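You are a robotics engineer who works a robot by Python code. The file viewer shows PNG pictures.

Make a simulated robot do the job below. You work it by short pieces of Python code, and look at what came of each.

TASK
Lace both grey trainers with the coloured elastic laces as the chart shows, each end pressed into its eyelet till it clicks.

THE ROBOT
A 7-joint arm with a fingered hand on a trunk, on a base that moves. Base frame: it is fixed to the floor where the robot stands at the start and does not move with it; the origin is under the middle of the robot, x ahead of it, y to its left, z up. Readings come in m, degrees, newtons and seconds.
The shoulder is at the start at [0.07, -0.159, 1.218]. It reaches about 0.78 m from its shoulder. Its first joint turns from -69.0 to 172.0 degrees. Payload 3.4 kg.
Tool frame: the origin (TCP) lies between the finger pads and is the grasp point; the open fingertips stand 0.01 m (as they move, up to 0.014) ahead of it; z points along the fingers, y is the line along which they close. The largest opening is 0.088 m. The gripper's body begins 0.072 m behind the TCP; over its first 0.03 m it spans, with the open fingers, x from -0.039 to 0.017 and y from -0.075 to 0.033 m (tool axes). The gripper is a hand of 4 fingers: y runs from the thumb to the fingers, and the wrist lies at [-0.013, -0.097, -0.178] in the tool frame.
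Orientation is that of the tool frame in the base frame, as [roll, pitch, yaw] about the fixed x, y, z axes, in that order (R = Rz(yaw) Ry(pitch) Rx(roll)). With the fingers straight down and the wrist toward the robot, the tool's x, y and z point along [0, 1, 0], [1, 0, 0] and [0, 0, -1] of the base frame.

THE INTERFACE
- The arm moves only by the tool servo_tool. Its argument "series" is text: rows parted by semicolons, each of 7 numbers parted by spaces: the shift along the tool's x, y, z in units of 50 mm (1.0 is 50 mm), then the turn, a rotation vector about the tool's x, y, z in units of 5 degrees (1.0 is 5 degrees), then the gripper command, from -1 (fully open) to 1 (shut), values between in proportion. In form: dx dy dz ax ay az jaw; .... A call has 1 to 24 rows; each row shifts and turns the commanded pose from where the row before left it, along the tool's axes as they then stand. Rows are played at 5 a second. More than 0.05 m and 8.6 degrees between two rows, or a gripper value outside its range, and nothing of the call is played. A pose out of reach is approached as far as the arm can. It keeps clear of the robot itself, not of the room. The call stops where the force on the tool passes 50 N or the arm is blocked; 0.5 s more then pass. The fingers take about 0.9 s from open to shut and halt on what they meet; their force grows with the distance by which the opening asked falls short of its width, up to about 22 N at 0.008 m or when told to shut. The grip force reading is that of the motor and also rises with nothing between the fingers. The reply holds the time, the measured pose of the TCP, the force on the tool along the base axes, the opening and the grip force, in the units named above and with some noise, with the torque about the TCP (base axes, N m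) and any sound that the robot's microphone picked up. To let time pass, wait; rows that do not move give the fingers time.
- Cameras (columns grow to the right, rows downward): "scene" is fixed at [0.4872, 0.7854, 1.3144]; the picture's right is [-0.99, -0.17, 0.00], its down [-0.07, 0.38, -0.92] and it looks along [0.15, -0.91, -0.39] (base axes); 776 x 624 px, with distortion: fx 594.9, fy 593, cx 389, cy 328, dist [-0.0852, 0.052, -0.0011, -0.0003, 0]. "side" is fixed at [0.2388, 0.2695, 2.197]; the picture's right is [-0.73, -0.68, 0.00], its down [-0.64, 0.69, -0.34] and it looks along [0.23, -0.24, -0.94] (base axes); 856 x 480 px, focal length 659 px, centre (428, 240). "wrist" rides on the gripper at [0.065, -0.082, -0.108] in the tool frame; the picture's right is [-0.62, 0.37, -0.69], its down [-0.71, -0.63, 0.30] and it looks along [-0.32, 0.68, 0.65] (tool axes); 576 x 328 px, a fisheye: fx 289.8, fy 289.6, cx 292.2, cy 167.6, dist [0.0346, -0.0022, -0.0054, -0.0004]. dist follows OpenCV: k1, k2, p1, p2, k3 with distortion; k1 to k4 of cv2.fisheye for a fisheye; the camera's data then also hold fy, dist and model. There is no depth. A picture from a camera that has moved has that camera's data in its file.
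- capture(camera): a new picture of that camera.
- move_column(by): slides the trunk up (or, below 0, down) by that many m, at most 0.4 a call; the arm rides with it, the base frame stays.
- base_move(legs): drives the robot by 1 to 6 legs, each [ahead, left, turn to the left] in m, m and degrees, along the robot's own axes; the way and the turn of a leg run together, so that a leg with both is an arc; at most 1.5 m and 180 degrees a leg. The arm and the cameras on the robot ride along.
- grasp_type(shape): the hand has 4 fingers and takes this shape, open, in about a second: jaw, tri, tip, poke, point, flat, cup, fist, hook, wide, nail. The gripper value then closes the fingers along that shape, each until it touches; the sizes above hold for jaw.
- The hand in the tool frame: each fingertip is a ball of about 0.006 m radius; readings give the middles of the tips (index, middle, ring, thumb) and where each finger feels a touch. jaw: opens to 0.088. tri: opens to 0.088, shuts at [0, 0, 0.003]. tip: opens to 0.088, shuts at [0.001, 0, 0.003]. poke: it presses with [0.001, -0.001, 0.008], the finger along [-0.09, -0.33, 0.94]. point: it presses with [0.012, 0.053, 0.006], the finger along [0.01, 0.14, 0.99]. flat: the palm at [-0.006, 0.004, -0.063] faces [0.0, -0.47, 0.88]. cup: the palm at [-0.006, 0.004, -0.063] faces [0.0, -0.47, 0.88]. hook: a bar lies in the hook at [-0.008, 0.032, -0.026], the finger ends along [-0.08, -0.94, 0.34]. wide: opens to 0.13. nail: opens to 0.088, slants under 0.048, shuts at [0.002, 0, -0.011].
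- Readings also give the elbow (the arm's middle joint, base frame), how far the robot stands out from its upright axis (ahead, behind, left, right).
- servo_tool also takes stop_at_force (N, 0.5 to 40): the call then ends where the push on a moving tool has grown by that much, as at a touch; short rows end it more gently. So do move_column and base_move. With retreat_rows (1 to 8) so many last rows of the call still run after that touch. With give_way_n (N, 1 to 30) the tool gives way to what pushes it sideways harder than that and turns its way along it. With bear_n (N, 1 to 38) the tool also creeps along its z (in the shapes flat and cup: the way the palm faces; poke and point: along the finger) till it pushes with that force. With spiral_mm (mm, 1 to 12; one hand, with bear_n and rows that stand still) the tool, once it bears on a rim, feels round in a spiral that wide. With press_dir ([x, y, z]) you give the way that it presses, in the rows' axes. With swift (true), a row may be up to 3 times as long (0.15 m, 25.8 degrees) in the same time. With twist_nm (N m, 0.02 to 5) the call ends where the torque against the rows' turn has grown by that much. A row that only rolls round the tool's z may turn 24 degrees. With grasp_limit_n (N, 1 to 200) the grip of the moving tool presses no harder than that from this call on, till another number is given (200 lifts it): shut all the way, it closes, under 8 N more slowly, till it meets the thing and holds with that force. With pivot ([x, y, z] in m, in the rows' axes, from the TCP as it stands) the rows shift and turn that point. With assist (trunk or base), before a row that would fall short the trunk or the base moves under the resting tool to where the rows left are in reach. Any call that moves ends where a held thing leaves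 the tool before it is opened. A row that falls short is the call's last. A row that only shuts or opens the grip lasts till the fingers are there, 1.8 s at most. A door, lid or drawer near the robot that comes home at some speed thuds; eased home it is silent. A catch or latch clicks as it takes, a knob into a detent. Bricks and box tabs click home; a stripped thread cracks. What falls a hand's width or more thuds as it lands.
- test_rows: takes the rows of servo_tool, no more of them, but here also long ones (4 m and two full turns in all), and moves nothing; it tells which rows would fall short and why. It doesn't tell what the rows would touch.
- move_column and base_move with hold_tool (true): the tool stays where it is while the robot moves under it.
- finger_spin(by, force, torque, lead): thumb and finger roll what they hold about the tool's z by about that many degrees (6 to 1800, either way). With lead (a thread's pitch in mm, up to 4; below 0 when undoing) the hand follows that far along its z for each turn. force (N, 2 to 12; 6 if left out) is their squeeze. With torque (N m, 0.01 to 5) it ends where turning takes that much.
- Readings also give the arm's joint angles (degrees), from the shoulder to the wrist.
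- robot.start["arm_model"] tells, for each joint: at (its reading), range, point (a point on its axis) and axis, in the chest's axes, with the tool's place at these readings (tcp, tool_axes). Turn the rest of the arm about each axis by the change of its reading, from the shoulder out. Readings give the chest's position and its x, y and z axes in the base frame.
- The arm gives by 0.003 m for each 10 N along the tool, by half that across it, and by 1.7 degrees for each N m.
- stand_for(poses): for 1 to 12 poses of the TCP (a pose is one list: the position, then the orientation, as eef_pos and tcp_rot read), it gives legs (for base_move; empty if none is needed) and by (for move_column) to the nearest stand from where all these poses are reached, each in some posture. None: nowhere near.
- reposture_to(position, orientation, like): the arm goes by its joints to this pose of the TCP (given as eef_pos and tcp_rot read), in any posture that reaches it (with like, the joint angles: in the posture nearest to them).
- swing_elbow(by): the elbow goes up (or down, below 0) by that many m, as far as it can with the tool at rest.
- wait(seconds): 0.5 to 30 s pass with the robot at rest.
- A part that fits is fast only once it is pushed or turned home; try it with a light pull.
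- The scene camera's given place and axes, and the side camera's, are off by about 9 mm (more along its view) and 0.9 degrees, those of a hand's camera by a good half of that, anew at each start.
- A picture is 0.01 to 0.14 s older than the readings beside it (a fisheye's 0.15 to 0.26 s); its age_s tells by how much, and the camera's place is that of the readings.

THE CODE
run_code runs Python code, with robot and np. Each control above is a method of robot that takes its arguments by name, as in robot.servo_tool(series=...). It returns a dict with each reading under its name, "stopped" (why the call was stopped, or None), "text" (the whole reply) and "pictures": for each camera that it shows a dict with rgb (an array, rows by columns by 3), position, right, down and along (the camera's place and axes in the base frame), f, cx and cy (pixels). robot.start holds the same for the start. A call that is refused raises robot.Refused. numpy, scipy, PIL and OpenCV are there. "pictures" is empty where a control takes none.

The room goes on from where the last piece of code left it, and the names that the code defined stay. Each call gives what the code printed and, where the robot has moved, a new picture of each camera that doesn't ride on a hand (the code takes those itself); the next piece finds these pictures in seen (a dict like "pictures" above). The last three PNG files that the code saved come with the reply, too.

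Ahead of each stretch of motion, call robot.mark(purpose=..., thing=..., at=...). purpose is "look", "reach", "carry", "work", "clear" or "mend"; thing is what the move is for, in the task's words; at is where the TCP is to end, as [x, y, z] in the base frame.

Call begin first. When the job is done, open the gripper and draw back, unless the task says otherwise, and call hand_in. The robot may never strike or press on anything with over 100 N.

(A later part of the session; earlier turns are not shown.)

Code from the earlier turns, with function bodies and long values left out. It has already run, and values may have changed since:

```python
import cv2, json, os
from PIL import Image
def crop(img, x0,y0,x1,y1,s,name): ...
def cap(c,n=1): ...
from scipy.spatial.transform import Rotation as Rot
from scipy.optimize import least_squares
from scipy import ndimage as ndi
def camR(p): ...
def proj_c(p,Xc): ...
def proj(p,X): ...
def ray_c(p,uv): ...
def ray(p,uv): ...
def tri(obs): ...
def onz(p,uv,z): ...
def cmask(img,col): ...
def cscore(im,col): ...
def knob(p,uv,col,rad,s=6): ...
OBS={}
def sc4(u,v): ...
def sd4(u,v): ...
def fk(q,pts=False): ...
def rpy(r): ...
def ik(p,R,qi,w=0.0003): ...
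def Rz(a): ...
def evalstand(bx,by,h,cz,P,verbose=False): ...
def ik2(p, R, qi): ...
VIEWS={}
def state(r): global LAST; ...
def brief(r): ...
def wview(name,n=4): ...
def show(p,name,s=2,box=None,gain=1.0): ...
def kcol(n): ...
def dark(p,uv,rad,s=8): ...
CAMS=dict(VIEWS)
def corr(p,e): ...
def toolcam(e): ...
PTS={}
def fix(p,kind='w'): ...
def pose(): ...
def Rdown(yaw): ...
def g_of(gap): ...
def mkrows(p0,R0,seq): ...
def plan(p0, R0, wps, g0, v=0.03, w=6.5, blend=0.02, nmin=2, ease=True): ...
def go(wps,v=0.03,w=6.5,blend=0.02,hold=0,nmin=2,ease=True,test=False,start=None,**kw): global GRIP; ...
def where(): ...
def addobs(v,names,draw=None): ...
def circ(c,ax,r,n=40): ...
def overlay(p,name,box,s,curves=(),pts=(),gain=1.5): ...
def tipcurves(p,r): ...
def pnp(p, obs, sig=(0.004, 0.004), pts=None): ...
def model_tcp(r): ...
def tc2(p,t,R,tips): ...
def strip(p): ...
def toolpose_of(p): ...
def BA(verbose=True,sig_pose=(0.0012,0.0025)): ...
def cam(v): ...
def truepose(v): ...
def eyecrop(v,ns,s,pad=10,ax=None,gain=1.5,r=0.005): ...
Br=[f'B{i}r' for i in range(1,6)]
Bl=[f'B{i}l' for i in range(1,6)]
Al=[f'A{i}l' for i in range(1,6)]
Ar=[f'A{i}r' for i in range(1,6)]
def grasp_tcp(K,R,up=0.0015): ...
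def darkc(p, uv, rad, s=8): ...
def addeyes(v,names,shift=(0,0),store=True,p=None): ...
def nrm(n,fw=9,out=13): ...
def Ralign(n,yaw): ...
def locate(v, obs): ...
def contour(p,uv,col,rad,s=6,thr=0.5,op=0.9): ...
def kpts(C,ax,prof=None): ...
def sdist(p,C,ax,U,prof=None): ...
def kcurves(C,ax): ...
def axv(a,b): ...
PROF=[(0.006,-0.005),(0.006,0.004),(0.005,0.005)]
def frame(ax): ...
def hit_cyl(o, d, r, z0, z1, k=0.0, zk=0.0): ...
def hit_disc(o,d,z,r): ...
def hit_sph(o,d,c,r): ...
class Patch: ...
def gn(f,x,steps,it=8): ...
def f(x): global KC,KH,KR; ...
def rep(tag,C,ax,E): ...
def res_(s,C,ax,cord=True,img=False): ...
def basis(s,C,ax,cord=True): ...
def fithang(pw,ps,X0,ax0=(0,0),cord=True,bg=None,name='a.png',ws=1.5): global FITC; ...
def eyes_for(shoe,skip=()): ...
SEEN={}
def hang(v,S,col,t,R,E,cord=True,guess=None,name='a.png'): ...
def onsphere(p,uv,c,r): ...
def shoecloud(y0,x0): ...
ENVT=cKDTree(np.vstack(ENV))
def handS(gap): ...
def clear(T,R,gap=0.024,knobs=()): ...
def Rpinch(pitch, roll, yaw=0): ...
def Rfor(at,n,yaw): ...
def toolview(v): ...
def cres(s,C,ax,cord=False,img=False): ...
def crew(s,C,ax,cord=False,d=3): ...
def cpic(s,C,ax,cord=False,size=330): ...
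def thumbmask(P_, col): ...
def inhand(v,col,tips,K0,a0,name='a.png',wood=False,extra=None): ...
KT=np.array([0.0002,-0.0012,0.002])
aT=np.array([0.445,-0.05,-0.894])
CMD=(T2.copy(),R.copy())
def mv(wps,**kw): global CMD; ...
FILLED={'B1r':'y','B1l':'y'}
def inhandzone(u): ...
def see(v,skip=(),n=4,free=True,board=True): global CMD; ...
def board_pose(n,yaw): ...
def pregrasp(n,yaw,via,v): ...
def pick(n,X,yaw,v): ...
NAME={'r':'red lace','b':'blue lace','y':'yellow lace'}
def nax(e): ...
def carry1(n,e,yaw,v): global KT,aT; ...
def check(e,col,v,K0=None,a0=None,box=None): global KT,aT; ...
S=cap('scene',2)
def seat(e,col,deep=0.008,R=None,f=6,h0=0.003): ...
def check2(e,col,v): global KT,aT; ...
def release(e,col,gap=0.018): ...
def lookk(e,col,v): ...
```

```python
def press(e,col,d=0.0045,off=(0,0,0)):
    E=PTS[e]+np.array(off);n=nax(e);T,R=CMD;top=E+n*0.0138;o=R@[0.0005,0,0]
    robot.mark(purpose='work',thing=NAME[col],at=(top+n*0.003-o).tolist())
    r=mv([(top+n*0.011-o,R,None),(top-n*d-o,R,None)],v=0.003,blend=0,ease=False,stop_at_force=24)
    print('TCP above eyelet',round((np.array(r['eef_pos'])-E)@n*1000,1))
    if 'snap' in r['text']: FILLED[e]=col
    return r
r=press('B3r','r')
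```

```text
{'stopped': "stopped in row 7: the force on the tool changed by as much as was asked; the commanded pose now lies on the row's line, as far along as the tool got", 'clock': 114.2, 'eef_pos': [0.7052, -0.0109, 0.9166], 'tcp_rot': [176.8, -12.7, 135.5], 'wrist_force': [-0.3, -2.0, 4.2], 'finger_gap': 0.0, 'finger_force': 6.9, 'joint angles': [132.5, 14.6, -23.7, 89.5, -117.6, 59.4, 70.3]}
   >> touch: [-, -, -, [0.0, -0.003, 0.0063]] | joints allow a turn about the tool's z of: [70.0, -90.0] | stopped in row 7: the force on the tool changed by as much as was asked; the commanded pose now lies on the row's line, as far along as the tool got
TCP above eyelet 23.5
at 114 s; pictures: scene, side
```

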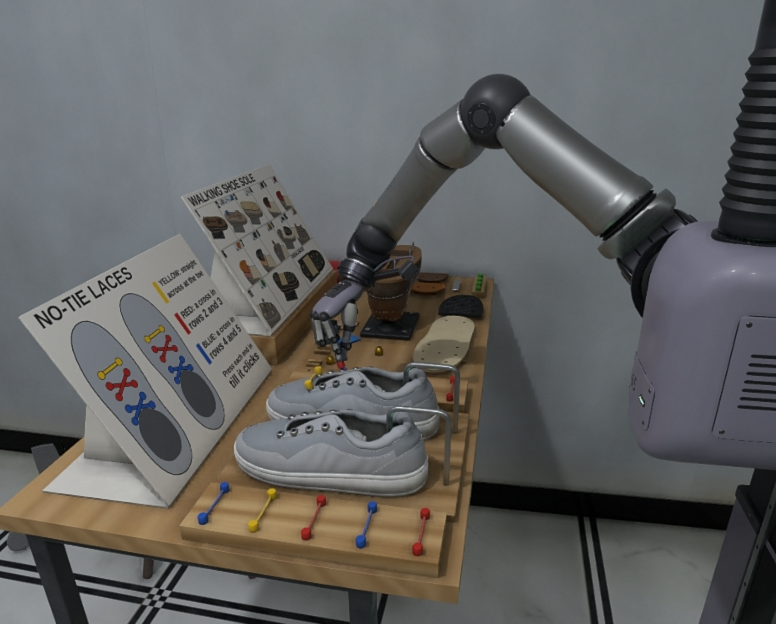

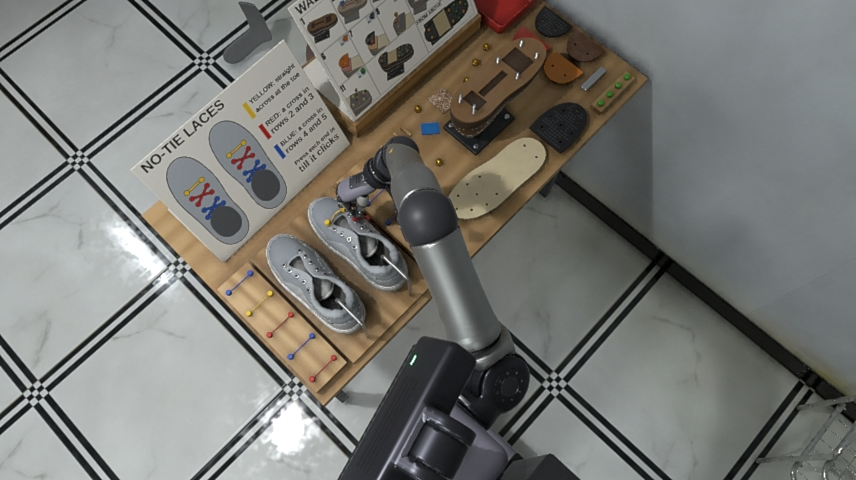

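```python
print(r['text'])
t,R=lookk('B3r','r','r0g')
```

```text
clock: 114.2
eef_pos: [0.7052, -0.0109, 0.9166]
tcp_rot: [176.8, -12.7, 135.5]
wrist_force: [-0.3, -2.0, 4.2]
wrist_torque: [-0.02, 0.01, -0.01]
finger_gap: 0.0
finger_force: 6.9
shape: tip
fingertips: [[0.0018, 0.0017, 0.003], [-0.0074, -0.0027, -0.044], [-0.0206, -0.0047, -0.0497], [-0.0014, -0.0061, 0.0032]]
touch: [-, -, -, [0.0, -0.003, 0.0063]]
joint angles: [132.5, 14.6, -23.7, 89.5, -117.6, 59.4, 70.3]
elbow: [0.4855, 0.0002, 1.2764]
joints allow a turn about the tool's z of: [70.0, -90.0]
trunk travel left (down, up): [-0.741, 0.099]
robot x, y, heading: [0.1981, 0.243, -0.0]
stands out: [0.561, 0.254, 0.262, 0.419]
chest position: [0.1985, 0.239, 1.1169]
chest axes: [[1.0, -0.0004, -0.0001], [0.0004, 1.0, 0.0015], [0.0001, -0.0015, 1.0]]
stopped in row 7: the force on the tool changed by as much as was asked; the commanded pose now lies on the row's line, as far along as the tool got
r0g marks 10 of 10 res 0.73 true-eef [ 0.7  0.4 -1.4] true-cmd [ 0.7  0.4 -1.4]
at 117 s; pictures: a.png, b.png
```

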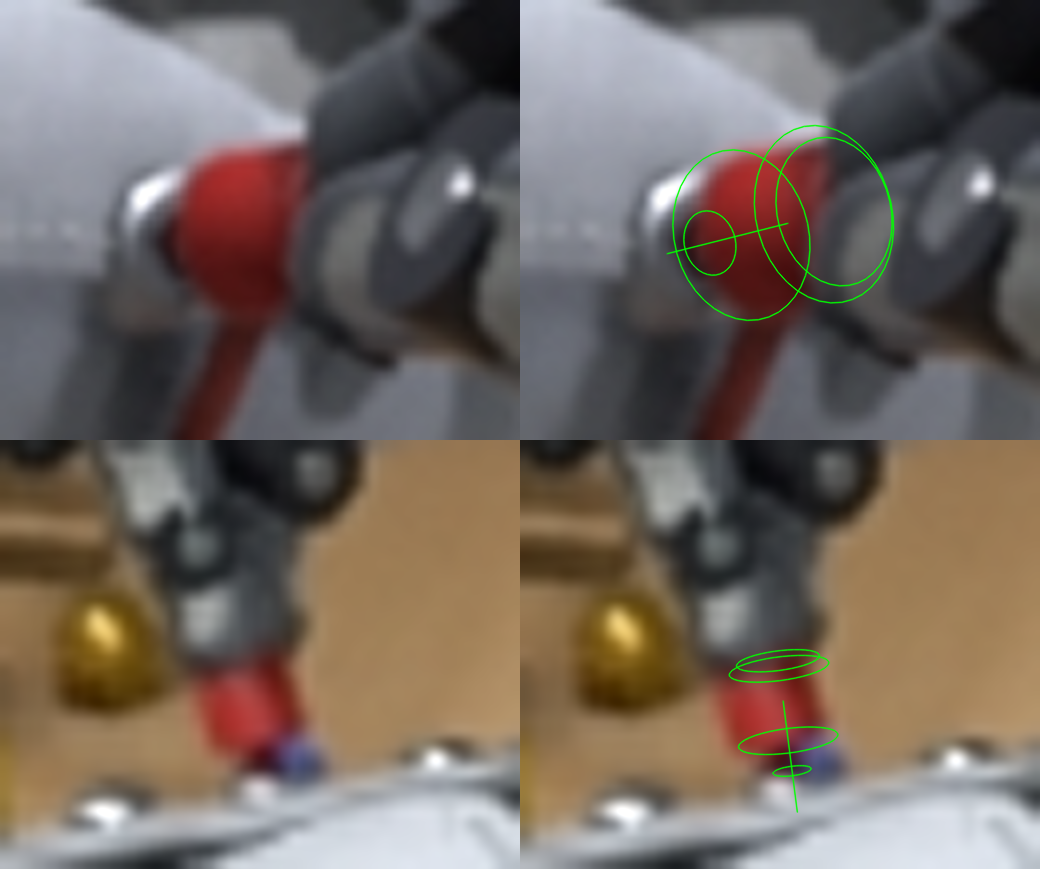

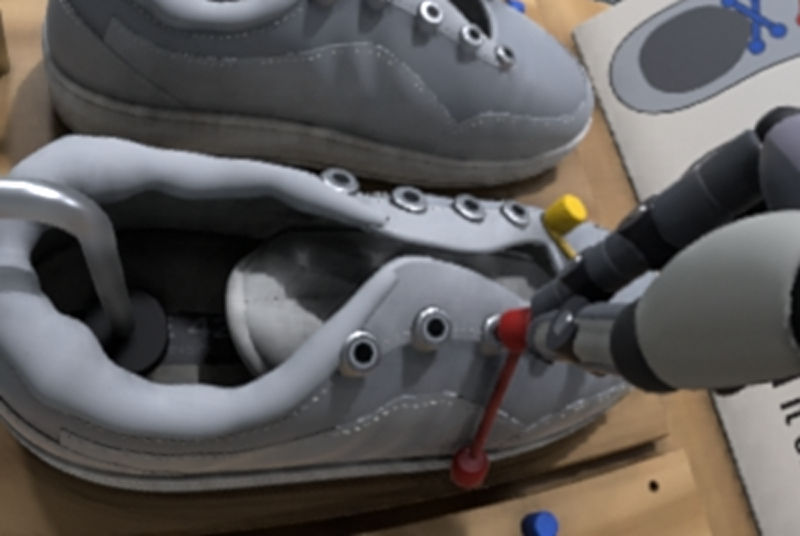

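```python
E=PTS['B3r'];n=nax('B3r')
ims=[]
for v in ['r0f','r0g']:
    p=cam(v);q=fix(CAMS['s_'+v],'sc')
    u=proj(q,E)[0];b=(int(u[0])-14,int(u[1])-18,int(u[0])+12,int(u[1])+6);w=proj(p,E+n*0.0088)[0];bw=(int(w[0])-22,int(w[1])-20,int(w[0])+22,int(w[1])+20)
    row=[]
    for fw,out,h in ([(10,9,0.0095)] if v=='r0f' else [(18,18,0.009)]):
        a=nrm('B3r',fw,out);K=E+a*h+[0.0006,0,0];cs=kcurves(K,a)+[circ(E,n,0.0023)]
        row+=[overlay(p,None,bw,12,cs,gain=1.6)[:480],overlay(q,None,b,20,cs)]
    ims.append(np.hstack(row))
Image.fromarray(np.vstack(ims)).save('a.png')
q=fix(CAMS['s_r0g'],'sc');u=proj(q,E)[0]
overlay(q,'b.png',(int(u[0])-45,int(u[1])-25,int(u[0])+35,int(u[1])+25),13,[circ(PTS[m],nax(m),0.0045) for m in Br+Bl]);print(PROF)
```

```text
[(0.006, -0.005), (0.006, 0.004), (0.005, 0.005)]
at 117 s; pictures: a.png, b.png
```

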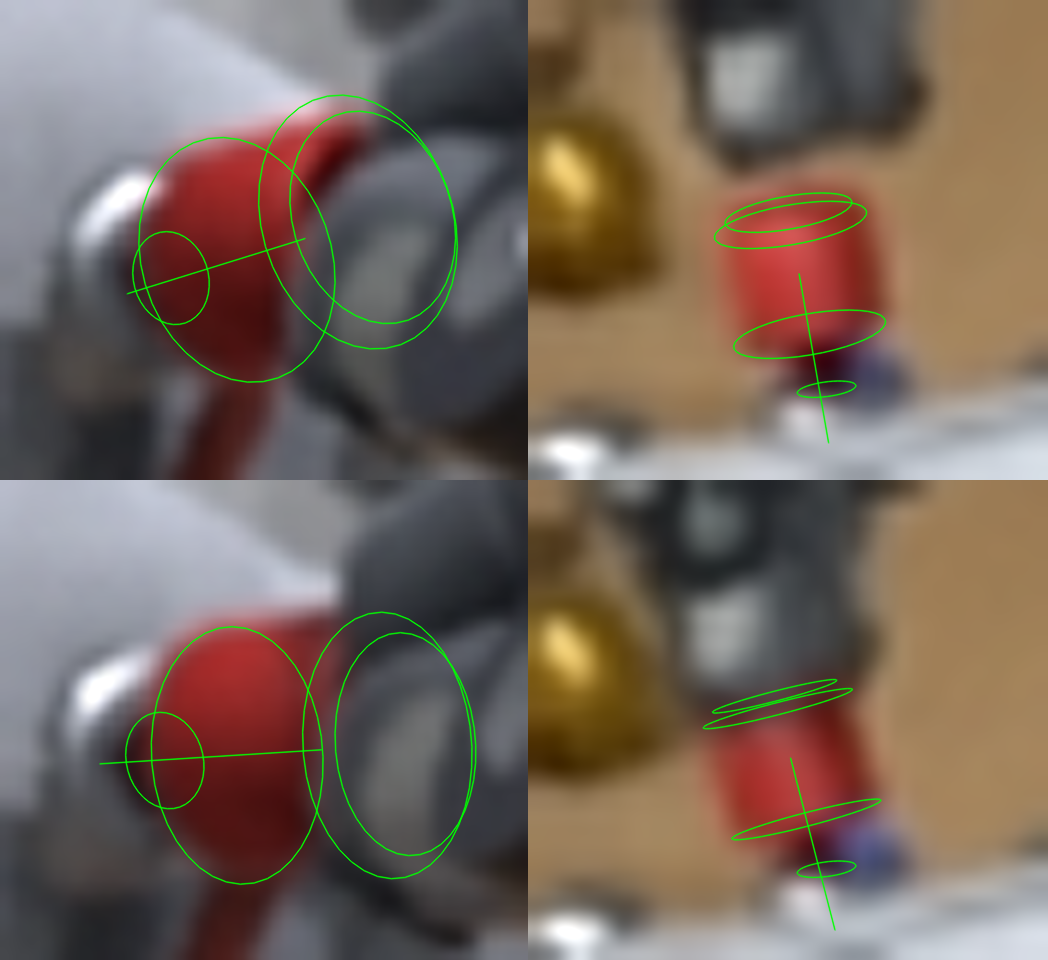

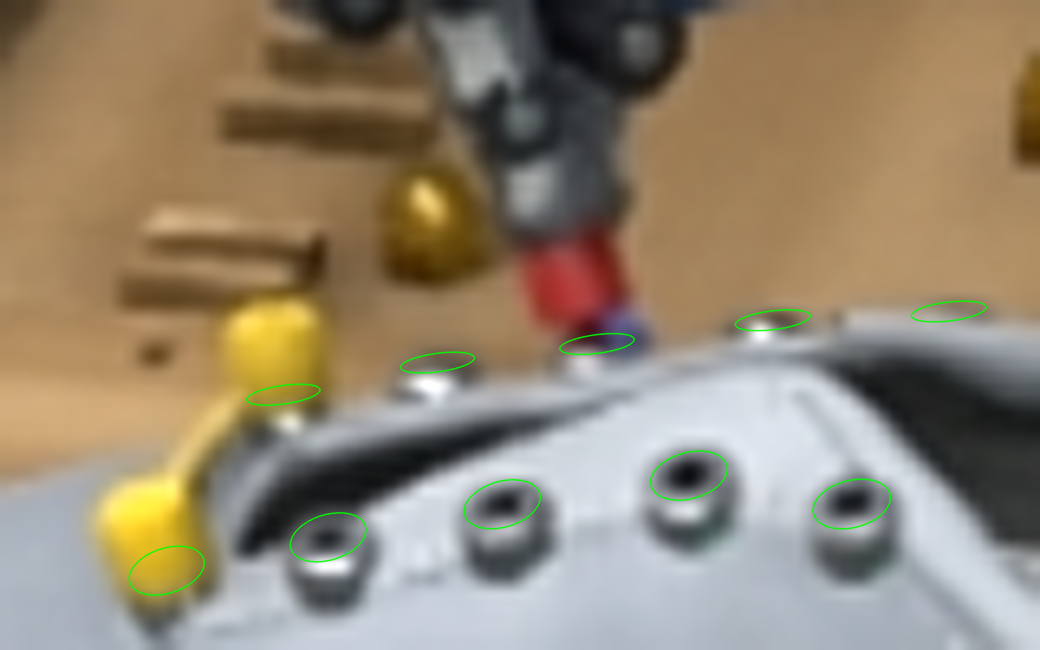

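```python
print(list(VIEWS.keys()))
import inspect
S=cap('scene',16);q=fix(S,'sc');CAMS['s_hi']=S
def gro(E,a,r=0.0052,h=0.005): return [circ(E-a*0.001,a,r),circ(E-a*h,a,r)]
rows=[]
for names in [Bl[1:],Al[1:]]:
  for fw,out in [(None,None),(0,11),(8,11)]:
    row=[]
    for m in names:
        u=proj(q,PTS[m])[0];b=(int(u[0])-6,int(u[1])-4,int(u[0])+7,int(u[1])+7)
        row.append(overlay(q,None,b,16,gro(PTS[m],nrm(m,fw,out)) if fw is not None else [],gain=1.3))
    rows.append(np.hstack(row))
Image.fromarray(np.vstack(rows)).save('a.png')
p=cam('r0g');rows=[]
for fw,out in [(None,None),(0,11),(8,11),(0,0)]:
    row=[]
    for m in ['B5r','B4r','B4l','B3l']:
        u=proj(p,PTS[m])[0];b=(int(u[0])-14,int(u[1])-13,int(u[0])+14,int(u[1])+15)
        row.append(overlay(p,None,b,9,gro(PTS[m],nrm(m,fw,out)) if fw is not None else [],gain=1.5))
    rows.append(np.hstack(row))
Image.fromarray(np.vstack(rows)).save('b.png')
```

```text
['w0', 'w1', 'w2', 'w3', 'w4', 'w4b', 'w5', 'w6', 'w7', 'w8', 'w9', 'w10', 'w11', 'w12', 'w13', 'w14', 'w15', 'w16', 'w17', 'w18', 'w19', 'w20_0', 'w20_1', 'w21', 'w22', 'w23', 'w24', 'w25', 'w26', 'w27', 'w28', 'w29', 'w30', 'w31', 'w32', 'w33', 'w34', 'w35', 'r0a', 'r0b', 'r0c', 'r0d', 'r0e', 'r0f', 'r0g']
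at 117 s; pictures: a.png, b.png
```

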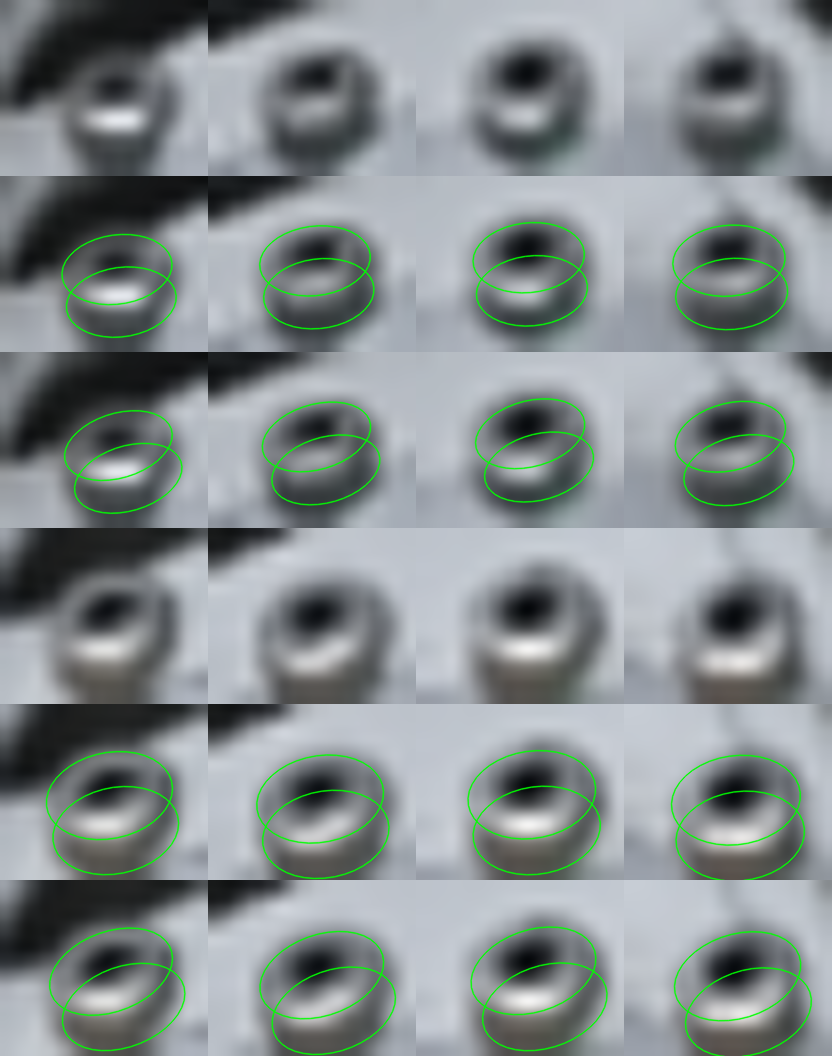

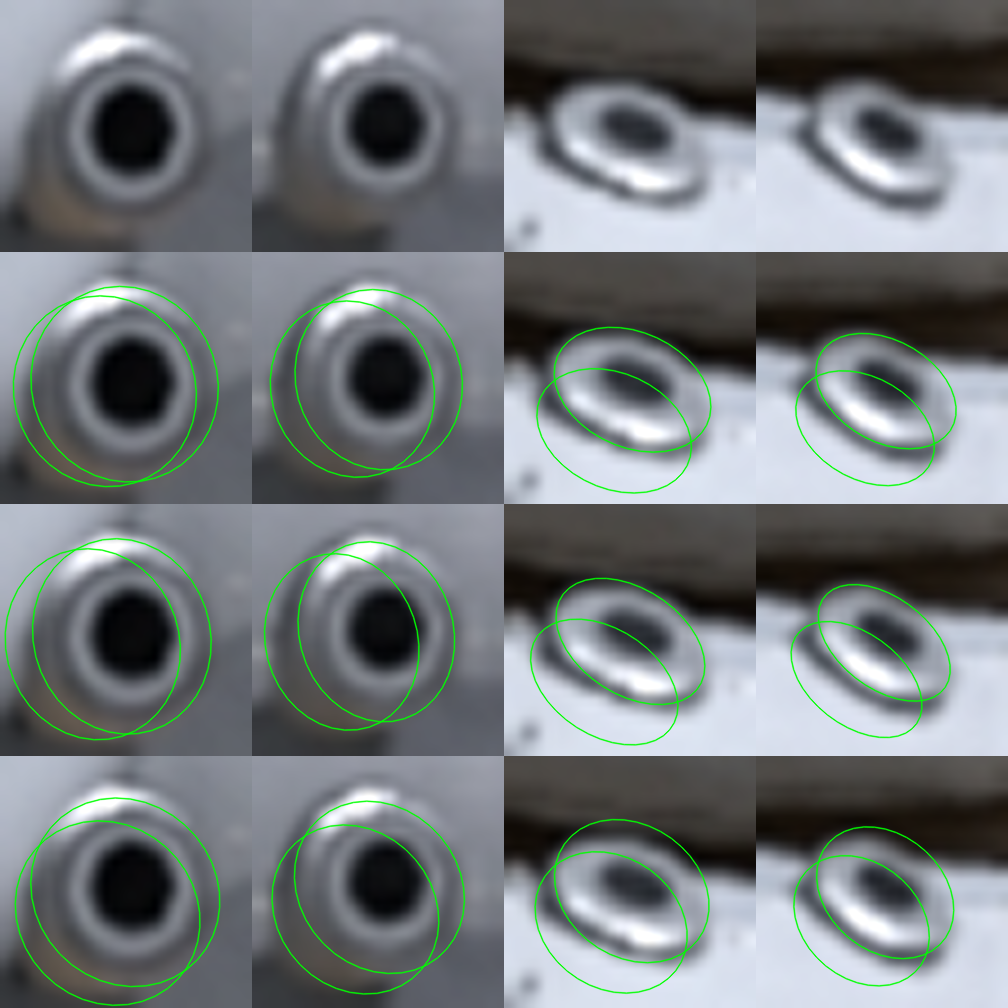

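```python
def holecont(p,uv,rad,s=8):
    n=int(np.ceil(rad*2.2))+2;x0,y0=int(round(uv[0]))-n,int(round(uv[1]))-n
    if x0<0 or y0<0 or x0+2*n+1>p['avg'].shape[1] or y0+2*n+1>p['avg'].shape[0]: return None
    g=cv2.resize(p['avg'][y0:y0+2*n+1,x0:x0+2*n+1].mean(2),None,fx=s,fy=s,interpolation=cv2.INTER_CUBIC)
    # steepest rise along rays
    th=np.linspace(0,2*np.pi,32,endpoint=False);rr=np.arange(0.3*rad,1.35*rad,0.05);out=[]
    for a in th:
        U=uv[0]+rr*np.cos(a);V=uv[1]+rr*np.sin(a)
        I=ndi.map_coordinates(g,[(V-y0+.5)*s-.5,(U-x0+.5)*s-.5],order=1)
        d=np.gradient(ndi.gaussian_filter1d(I,5));k=np.argmax(d)
        if 2<k<len(rr)-3: out.append([U[k],V[k]])
    return np.array(out) if len(out)>20 else None
ALLO={}
for m in Al+Ar+Bl+Br:
    d=dict(OBS.get(m,{}))
    for v,o in SEEN.items():
        if m in o: d[v]=o[m]
    ALLO[m]={v:u for v,u in d.items() if v in VIEWS}
AX={}
for m in Bl+Br+Al+Ar:
    data=[]
    for v,u in ALLO[m].items():
        p=cam(v);L=np.linalg.norm(PTS[m]-p['position']);rad=0.0023*290/L
        if rad<2.6: continue
        c=holecont(p,u,rad)
        if c is not None: data.append((p['position'],ray(p,c),rad,v))
    if len(data)<3: print(m,'few',len(data));continue
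    def f(x):
        a=nrm(m,x[0],x[1]);res=[]
        for o,D,rad,v in data:
            X=o+D*((PTS[m]-o)@a/(D@a))[:,None];e1=np.cross(a,[0,1,0]);e1/=np.linalg.norm(e1);e2=np.cross(a,e1)
            Y=np.c_[(X-PTS[m])@e1,(X-PTS[m])@e2]*1000;A=np.c_[2*Y,np.ones(len(Y))];c=np.linalg.lstsq(A,(Y**2).sum(1),rcond=None)[0]
            r_=np.linalg.norm(Y-c[:2],axis=1);res.append((r_/r_.mean()-1)*rad)
        return np.concatenate(res)
    s=least_squares(f,[5,11],loss='soft_l1',f_scale=0.15);C=np.linalg.inv(s.jac.T@s.jac)*np.mean(s.fun**2)
    AX[m]=s.x;print(m,len(data),s.x.round(1),'sd',(np.sqrt(np.diag(C))*4).round(1),'rms',np.sqrt(np.mean(s.fun**2)).round(2))
```

```text
B1l 7 [8.8 7. ] sd [6.3 6.3] rms 0.29
B2l 21 [2.2 8.7] sd [4.8 4.9] rms 0.31
B3l 16 [ 3.6 14.1] sd [5.1 4.7] rms 0.28
B4l 9 [ 4.5 21. ] sd [5.3 4.6] rms 0.35
B5l 12 [ 8.6 22.4] sd [4.3 4.1] rms 0.31
B1r 7 [ 3.5 -1.4] sd [8.9 8.5] rms 0.27
B2r 16 [ 4.8 10.5] sd [4.5 4.6] rms 0.29
B3r 14 [ 5.9 14.5] sd [3.9 3.9] rms 0.24
B4r 16 [ 2.3 21.2] sd [3.2 3.1] rms 0.18
B5r 11 [ 3.6 15.8] sd [8.5 8.2] rms 0.28
A1l 10 [1.  0.6] sd [6.  5.8] rms 0.25
A2l 10 [2.9 0.9] sd [9.4 8.1] rms 0.35
A3l 10 [5.8 5. ] sd [10.1  9.3] rms 0.41
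A4l 10 [ 3.8 12.4] sd [8.5 7.8] rms 0.43
A5l few 0
A1r 19 [6.8 2.5] sd [3.2 3.2] rms 0.25
A2r 22 [ 4.9 11.3] sd [3.3 3.3] rms 0.22
A3r 22 [ 3.8 17.9] sd [2.4 2.3] rms 0.15
A4r 21 [ 0.9 23. ] sd [2.9 2.6] rms 0.12
A5r 20 [ 7.1 22.3] sd [2.7 2.4] rms 0.12
at 117 s; pictures: none, as the robot has not moved
```

```python
def nax(e):
    i=int(e[1])-1
    return nrm(e,[5.5,4.5,4.5,2.5,6][i],[4,10,15.5,22,21][i])
e='B3r';n=nax(e);T=np.array(LAST['eef_pos']);R=rpy(LAST['tcp_rot']);CMD=(T,R)
T1=T+[-0.0032,0.0003,0.0]
robot.mark(purpose='mend',thing='red lace',at=(T1-n*0.004).tolist())
mv([(T1,R,None)],v=0.002)
t,R_=see('r0h',skip=[e],free=False);S=cap('scene',4);q=fix(S,'sc');p=cam('r0h');E=PTS[e]
u=proj(q,E)[0];b=(int(u[0])-14,int(u[1])-18,int(u[0])+12,int(u[1])+6);w=proj(p,E+n*0.0088)[0];bw=(int(w[0])-22,int(w[1])-20,int(w[0])+22,int(w[1])+20)
cs=kcurves(E+n*0.009,n)+[circ(E,n,0.0023)]
Image.fromarray(np.hstack([overlay(p,None,bw,12,cs,gain=1.6)[:480],overlay(q,None,b,20,cs)])).save('a.png');print(LAST['fingertips'])
```

```text
{'stopped': None, 'clock': 117.7, 'eef_pos': [0.7031, -0.0109, 0.917], 'tcp_rot': [176.8, -12.5, 135.5], 'wrist_force': [1.5, -1.1, 4.8], 'finger_gap': 0.0, 'finger_force': 4.9, 'joint angles': [133.0, 14.6, -23.8, 90.4, -117.5, 59.1, 69.7]}
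   >> joints allow a turn about the tool's z of: [70.0, -100.0]
r0h marks 9 of 9 res 0.54 true-eef [ 0.1  1.  -1.6] true-cmd [ 1.2  0.7 -1.2]
[[0.0018, 0.0017, 0.003], [-0.0071, -0.0025, -0.0488], [-0.0204, -0.0034, -0.0551], [-0.0032, -0.0044, 0.0028]]
at 118 s; pictures: scene, side, a.png
```

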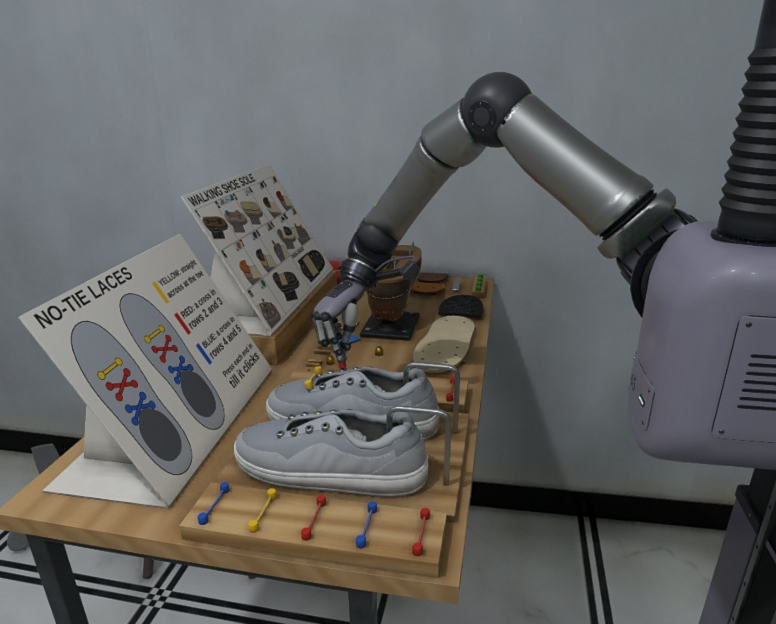

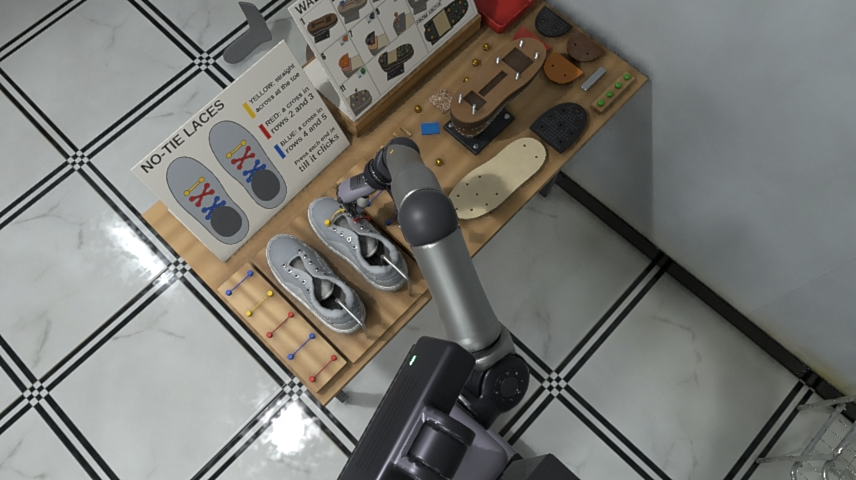

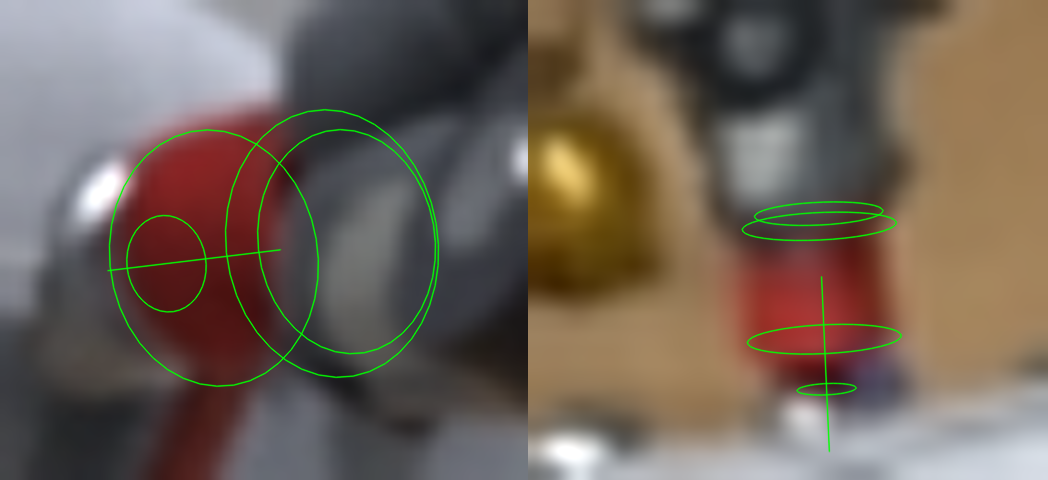

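```python
T,R=CMD
robot.mark(purpose='work',thing='red lace',at=(T-n*0.003).tolist())
r=mv([(T-n*0.009,R,None)],v=0.003,blend=0,ease=False,stop_at_force=22)
print(r['fingertips'],'TCP above eyelet',round((np.array(r['eef_pos'])-E)@n*1000,1))
```

```text
{'stopped': None, 'clock': 119.8, 'eef_pos': [0.7034, -0.0094, 0.9124], 'tcp_rot': [176.7, -12.3, 135.5], 'wrist_force': [1.1, -2.6, 12.1], 'finger_gap': 0.0, 'finger_force': 4.8, 'joint angles': [132.4, 14.6, -23.4, 90.6, -116.8, 58.5, 69.0]}
   >> touch: [-, -, -, [-0.0018, -0.0042, 0.0057]] | joints allow a turn about the tool's z of: [70.0, -100.0] | heard: snap
[[0.0023, 0.0014, 0.0028], [-0.0068, -0.0019, -0.0459], [-0.0209, -0.0059, -0.0519], [-0.0026, -0.0054, 0.0025]] TCP above eyelet 18.5
at 120 s; pictures: scene, side
```

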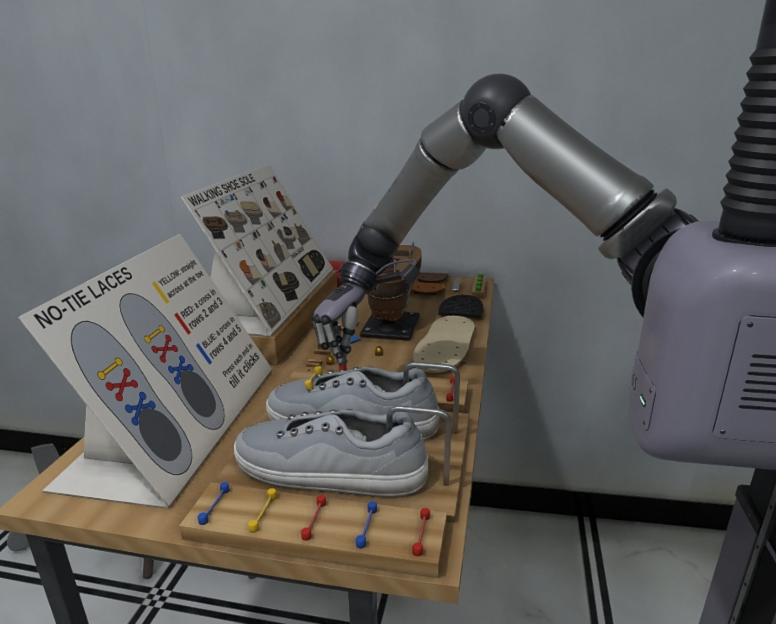

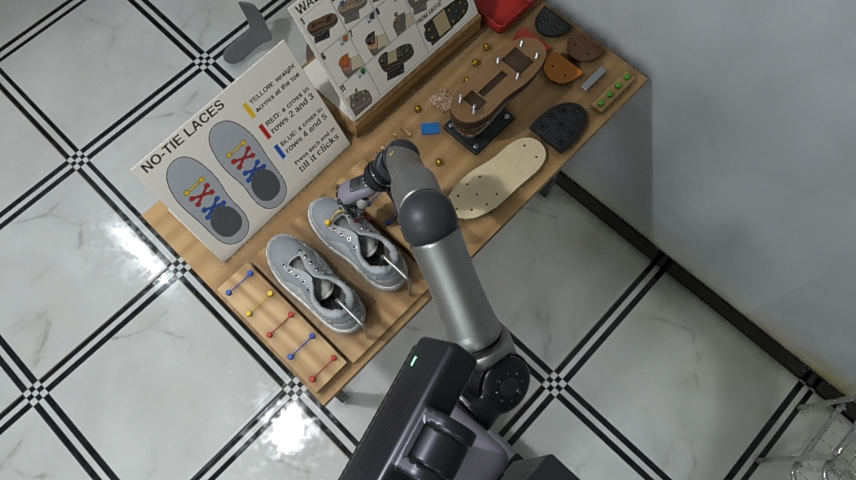

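```python
FILLED['B3r']='r'
t,R=see('r0i',free=False)
show(VIEWS['r0i'],'b.png',2,(0,60,400,328),gain=1.3)
```

```text
r0i marks 10 of 10 res 0.8 true-eef [-0.6  1.3 -1.3] true-cmd [1.5 0.1 3.2]
at 122 s; pictures: b.png
```

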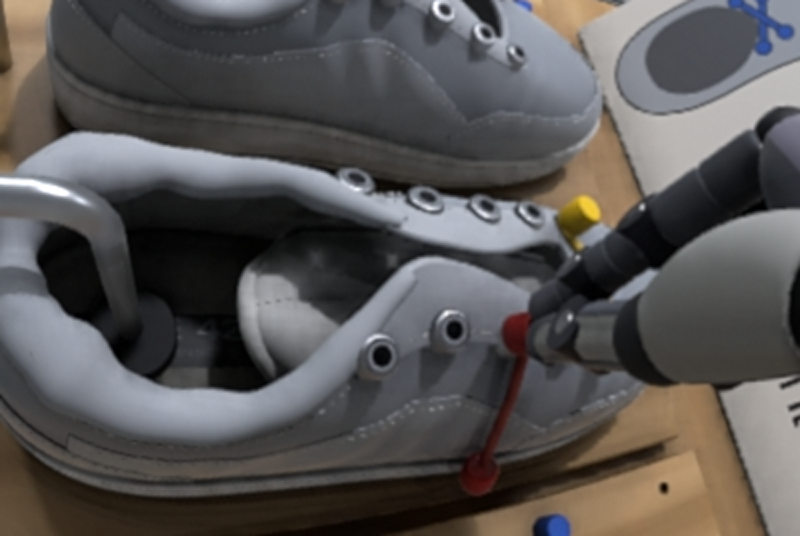

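```python
def kfix(e): return PTS[e]+nax(e)*0.0052
p=cam('r0i');k=knob(p,(240,298),'r',9.5);print(k)
K1=kfix('B3r')
for rr in [0.056,0.058,0.060]: print(rr,onsphere(p,k[0],K1,rr))
D=cap('side',8);d=fix(D,'sd');X=onsphere(p,k[0],K1,0.060)
u=proj(d,X)[0];overlay(d,'c.png',(u[0]-30,u[1]-25,u[0]+30,u[1]+25),12,pts=[onsphere(p,k[0],K1,rr) for rr in (0.055,0.06,0.065)],gain=1.6)
overlay(p,'b.png',(215,265,265,318),16,gain=2.2)
C,ax=fithang(p,None,X,(0,0),cord=False);print(C,ax,FITC)
```

```text
(array([238.8109, 296.5453]), np.float64(9.47))
0.056 [ 0.6961 -0.0415  0.8533]
0.058 [ 0.6973 -0.0415  0.8507]
0.06 [ 0.6985 -0.0414  0.8483]
[ 0.698  -0.0417  0.8483] [-0.3199  0.1751  0.9311] (10075, np.float64(0.0))
at 122 s; pictures: c.png, b.png, a.png
```

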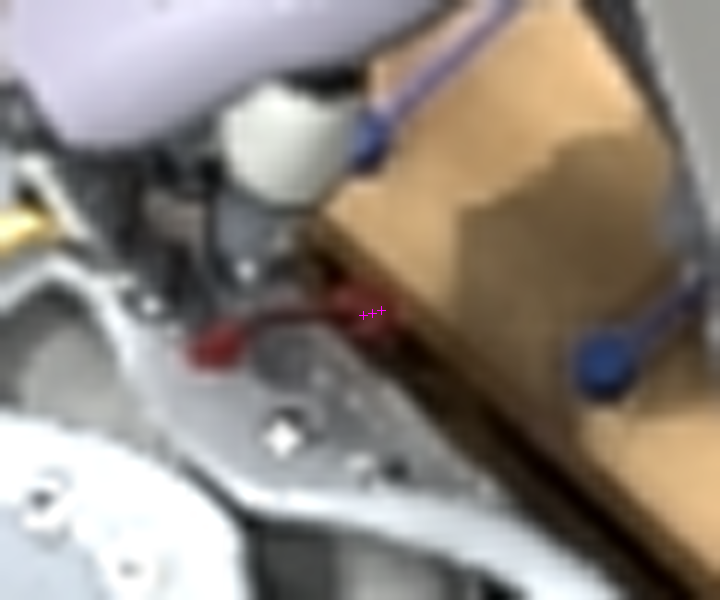

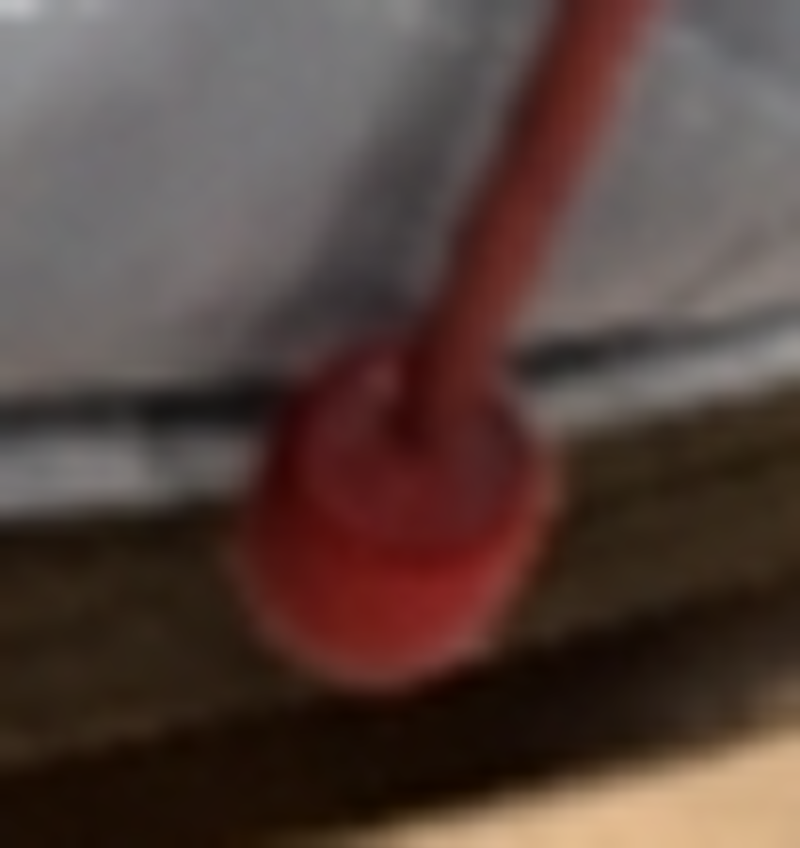

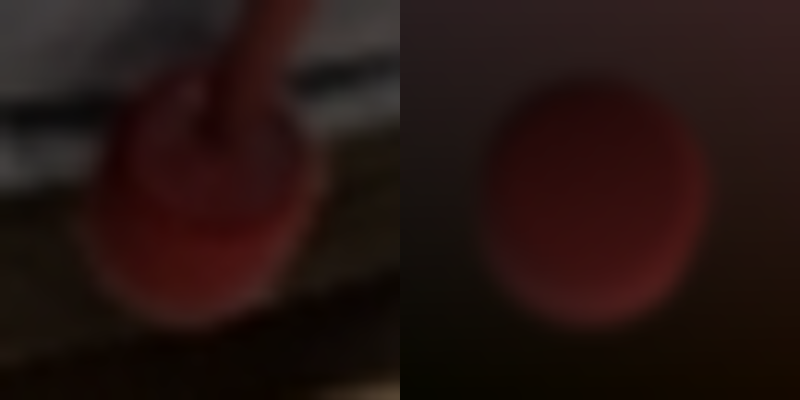

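```python
def leanfrom(p,C,uv,h=0.005,near=True):
    d=ray(p,uv)[0];o=p['position']-C;B=d@o;s=np.sqrt(max(B*B-(o@o-h*h),0));X=p['position']+d*(-B-s if near else -B+s);a=X-C;return a/np.linalg.norm(a)
def lean(a): return np.degrees(np.arctan2(a[:2],a[2])).round(0)
C=onsphere(p,(239.1,296.4),K1,0.059);a=leanfrom(p,C,(240.4,292.3));print(C,a,lean(a))
im=np.hstack([overlay(p,None,(222,278,256,314),14,kcurves(C,aa),gain=2.2) for aa in (a,ax)]);Image.fromarray(im).save('a.png')
KN=lambda:[kfix(e) for e in FILLED]
for pitch in (0,10,17):
  for roll in (15,22,30):
    R=Rpinch(pitch,roll,5);T=C-R@[0.0003,0,0.003];c=clear(T,R,0.024,KN());print(pitch,roll,{k:v for k,v in c.items() if v<9}, (R.T@a).round(2))
```

```text
[ 0.6982 -0.0414  0.8494] [-0.0904  0.4607  0.8829] [-6. 28.]
0 15 {'itip': 0, 'idip': 2, 'ttip': 8} [ 0.68 -0.05 -0.73]
0 22 {'itip': 0, 'idip': 3, 'ttip': 8} [ 0.76 -0.05 -0.64]
0 30 {'itip': 0, 'idip': 5, 'ttip': 8} [ 0.85 -0.05 -0.53]
10 15 {'itip': 0, 'idip': 3, 'ttip': 7} [ 0.68  0.1  -0.73]
10 22 {'itip': 0, 'idip': 5, 'ttip': 7} [ 0.76  0.1  -0.64]
10 30 {'itip': 0, 'idip': 6, 'ttip': 7} [ 0.84  0.1  -0.53]
17 15 {'itip': 1, 'idip': 4, 'ttip': 7} [ 0.67  0.21 -0.71]
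17 22 {'itip': 1, 'idip': 6, 'ttip': 7} [ 0.75  0.21 -0.62]
17 30 {'itip': 1, 'idip': 7, 'ttip': 7} [ 0.83  0.21 -0.51]
at 122 s; pictures: a.png
```

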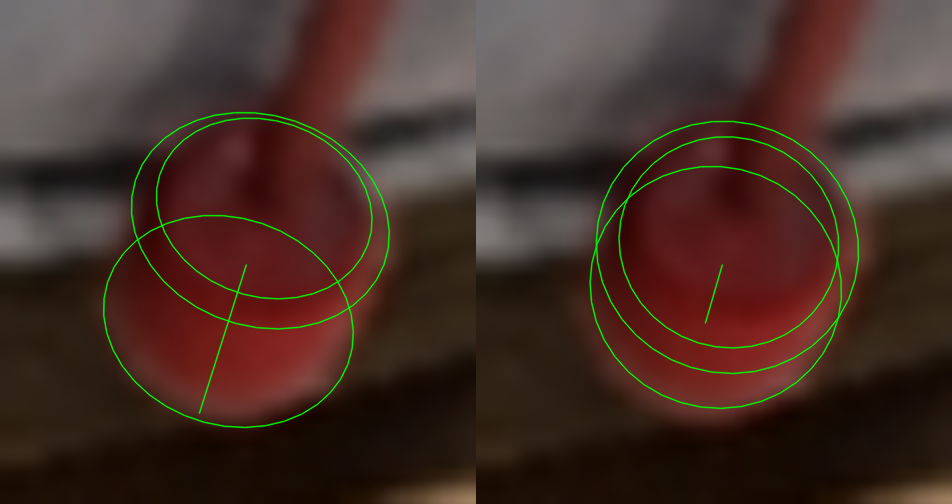

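```python
P=ENVT.data
for x in (0.68,0.70,0.72):
    m=(abs(P[:,0]-x)<0.002)&(P[:,1]<0.0)&(P[:,1]>-0.055)&(P[:,2]>0.825)
    Q=P[m];print(x,[(round(z,3),round(Q[abs(Q[:,2]-z)<0.002,1].min(),4)) for z in np.arange(0.83,0.895,0.008) if (abs(Q[:,2]-z)<0.002).any()])
a=leanfrom(p,C,(240.3,292.7));print(lean(a))
n2=nax('B2l')
for yaw in (5,-5,-12):
  for roll in (0,8,15,22):
    R=Rpinch(3,roll,yaw);T=C-R@[0.0003,0,0.003];c=clear(T,R,0.024,KN());at=R.T@a;at[1]=0;at/=np.linalg.norm(at)
    R2=Rfor(at,n2,100);T2=PTS['B2l']+n2*0.009-R2@[0,0,0.003];c2=clear(T2,R2,0.018,KN())
    print(yaw,roll,{k:v for k,v in c.items() if v<9}, at.round(2),'|',{k:v for k,v in c2.items() if v<9})
```

```text
0.68 [(np.float64(0.83), np.float64(-0.0299)), (np.float64(0.838), np.float64(-0.0299)), (np.float64(0.846), np.float64(-0.0297)), (np.float64(0.854), np.float64(-0.0293)), (np.float64(0.862), np.float64(-0.0284)), (np.float64(0.87), np.float64(-0.0269)), (np.float64(0.878), np.float64(-0.0248)), (np.float64(0.886), np.float64(-0.0218)), (np.float64(0.894), np.float64(-0.0171))]
0.7 [(np.float64(0.83), np.float64(-0.0332)), (np.float64(0.838), np.float64(-0.0332)), (np.float64(0.846), np.float64(-0.033)), (np.float64(0.854), np.float64(-0.0323)), (np.float64(0.862), np.float64(-0.0309)), (np.float64(0.87), np.float64(-0.0288)), (np.float64(0.878), np.float64(-0.0254)), (np.float64(0.886), np.float64(-0.0206)), (np.float64(0.894), np.float64(-0.0134))]
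0.72 [(np.float64(0.83), np.float64(-0.0355)), (np.float64(0.838), np.float64(-0.0355)), (np.float64(0.846), np.float64(-0.0352)), (np.float64(0.854), np.float64(-0.0342)), (np.float64(0.862), np.float64(-0.0324)), (np.float64(0.87), np.float64(-0.029)), (np.float64(0.878), np.float64(-0.0244)), (np.float64(0.886), np.float64(-0.0162))]
[-8. 25.]
5 0 {'itip': 0, 'idip': -1, 'ipip': 8, 'ttip': 8} [ 0.42  0.   -0.91] | {'itip': -2, 'idip': 8, 'ttip': -1}
5 8 {'itip': 0, 'idip': 1, 'ttip': 8} [ 0.54  0.   -0.84] | {'itip': -2, 'idip': 7, 'ttip': -1, 'tip': 8}
5 15 {'itip': 0, 'idip': 2, 'ttip': 8} [ 0.64  0.   -0.77] | {'itip': -2, 'idip': 7, 'ttip': -1, 'tip': 7}
5 22 {'itip': 0, 'idip': 4, 'ttip': 8} [ 0.73  0.   -0.68] | {'itip': -2, 'idip': 6, 'ttip': -1, 'tip': 5}
-5 0 {'itip': 3, 'idip': 3, 'ttip': 5, 'tip': 4} [ 0.4   0.   -0.92] | {'itip': -2, 'idip': 8, 'ttip': -1}
-5 8 {'itip': 3, 'idip': 5, 'ttip': 5, 'tip': 7} [ 0.53  0.   -0.85] | {'itip': -2, 'idip': 7, 'ttip': -1, 'tip': 8}
-5 15 {'itip': 3, 'idip': 6, 'ttip': 5, 'tip': 8} [ 0.63  0.   -0.78] | {'itip': -2, 'idip': 7, 'ttip': -1, 'tip': 7}
-5 22 {'itip': 3, 'idip': 8, 'ttip': 5} [ 0.72  0.   -0.7 ] | {'itip': -2, 'idip': 6, 'ttip': -1, 'tip': 6}
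-12 0 {'itip': 5, 'idip': 6, 'ttip': 2, 'tip': 2, 'tmcp': 5} [ 0.38  0.   -0.92] | {'itip': -2, 'idip': 8, 'ttip': -1}
-12 8 {'itip': 5, 'idip': 8, 'ttip': 2, 'tip': 4} [ 0.51  0.   -0.86] | {'itip': -2, 'idip': 7, 'ttip': -1, 'tip': 8}
-12 15 {'itip': 5, 'ttip': 2, 'tip': 5} [ 0.61  0.   -0.79] | {'itip': -2, 'idip': 7, 'ttip': -1, 'tip': 7}
-12 22 {'itip': 5, 'ttip': 2, 'tip': 7} [ 0.7   0.   -0.71] | {'itip': -2, 'idip': 6, 'ttip': -1, 'tip': 6}
at 122 s; pictures: none, as the robot has not moved
```

```python
at=np.array([0.53,0,-0.85])
for yaw in (100,115,125,135,150):
    R2=Rfor(at,n2,yaw);T2=PTS['B2l']+n2*0.009-R2@[0,0,0.003];c2=clear(T2,R2,0.018,KN());print(yaw,{k:v for k,v in c2.items() if v<9})
Rg=Rpinch(4,10,-6);Tg=C-Rg@[0.0003,0,0.003];Tp=Tg-Rg[:,2]*0.022+[0,-0.003,0]
T,R=CMD;n=nax('B3r');Rm=Rot.from_matrix(R).as_matrix()@Rot.from_rotvec(Rot.from_matrix(R.T@Rg).as_rotvec()*0.6).as_matrix()
wps=[(T+n*0.016,R,1.0),(np.array([Tp[0],Tp[1]-0.002,0.915]),Rm,g_of(0.02)),(Tp,Rg,g_of(0.025))]
print(clear(Tp,Rg,0.025,KN()))
print(mv(wps,v=0.014,w=6.5,blend=0.01,test=True)['text'][:200])
robot.mark(purpose='reach',thing='red lace',at=Tg.tolist())
mv(wps,v=0.014,w=6.5,blend=0.01)
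t,R=see('r0j');p=cam('r0j');u=proj(p,C)[0]
Image.fromarray(np.hstack([overlay(p,None,(u[0]-20,u[1]-20,u[0]+20,u[1]+20),12,cs,gain=2.2) for cs in ([],kcurves(C,a))])).save('a.png');show(VIEWS['r0j'],'b.png',2,(0,60,400,328),gain=1.3)
```

```text
100 {'itip': -2, 'idip': 7, 'ttip': -1, 'tip': 8}
115 {'itip': 0, 'idip': 7, 'ttip': -1}
125 {'itip': 1, 'idip': 8, 'ttip': -1}
135 {'itip': 3, 'ttip': -1}
150 {'itip': 7, 'ttip': 0}
{'itip': 15, 'idip': 21, 'ipip': 34, 'imcp': 53, 'ttip': 13, 'tip': 18, 'tmcp': 31, 'tbase': 46, 'mid': 42, 'ring': 57, 'midk': 45, 'ringk': 60, 'palm': 60, 'palm2': 79, 'cuff': 81, 'wrist': 101, 'cam': 46}
every row is in reach
fingertips at the last pose, as now bent (base frame): [[0.697, -0.046, 0.869], [0.688, -0.062, 0.915], [0.685, -0.077, 0.919], [0.691, -0.05, 0.868]]
{'stopped': None, 'clock': 124.6, 'eef_pos': [0.6968, -0.0484, 0.8726], 'tcp_rot': [176.2, -9.7, 84.6], 'wrist_force': [0.7, 1.6, 0.3], 'finger_gap': 0.0248, 'finger_force': 0.1, 'joint angles': [138.0, 15.3, -22.0, 113.6, -58.2, 28.3, 47.1]}
   >> joints allow a turn about the tool's z of: [210.0, -320.0]
r0j marks 6 of 6 res 0.21 true-eef [-0.7 -0.8 -0.3] true-cmd [ 0.1 -0.3 -1.7]
at 125 s; pictures: scene, side, a.png, b.png
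```

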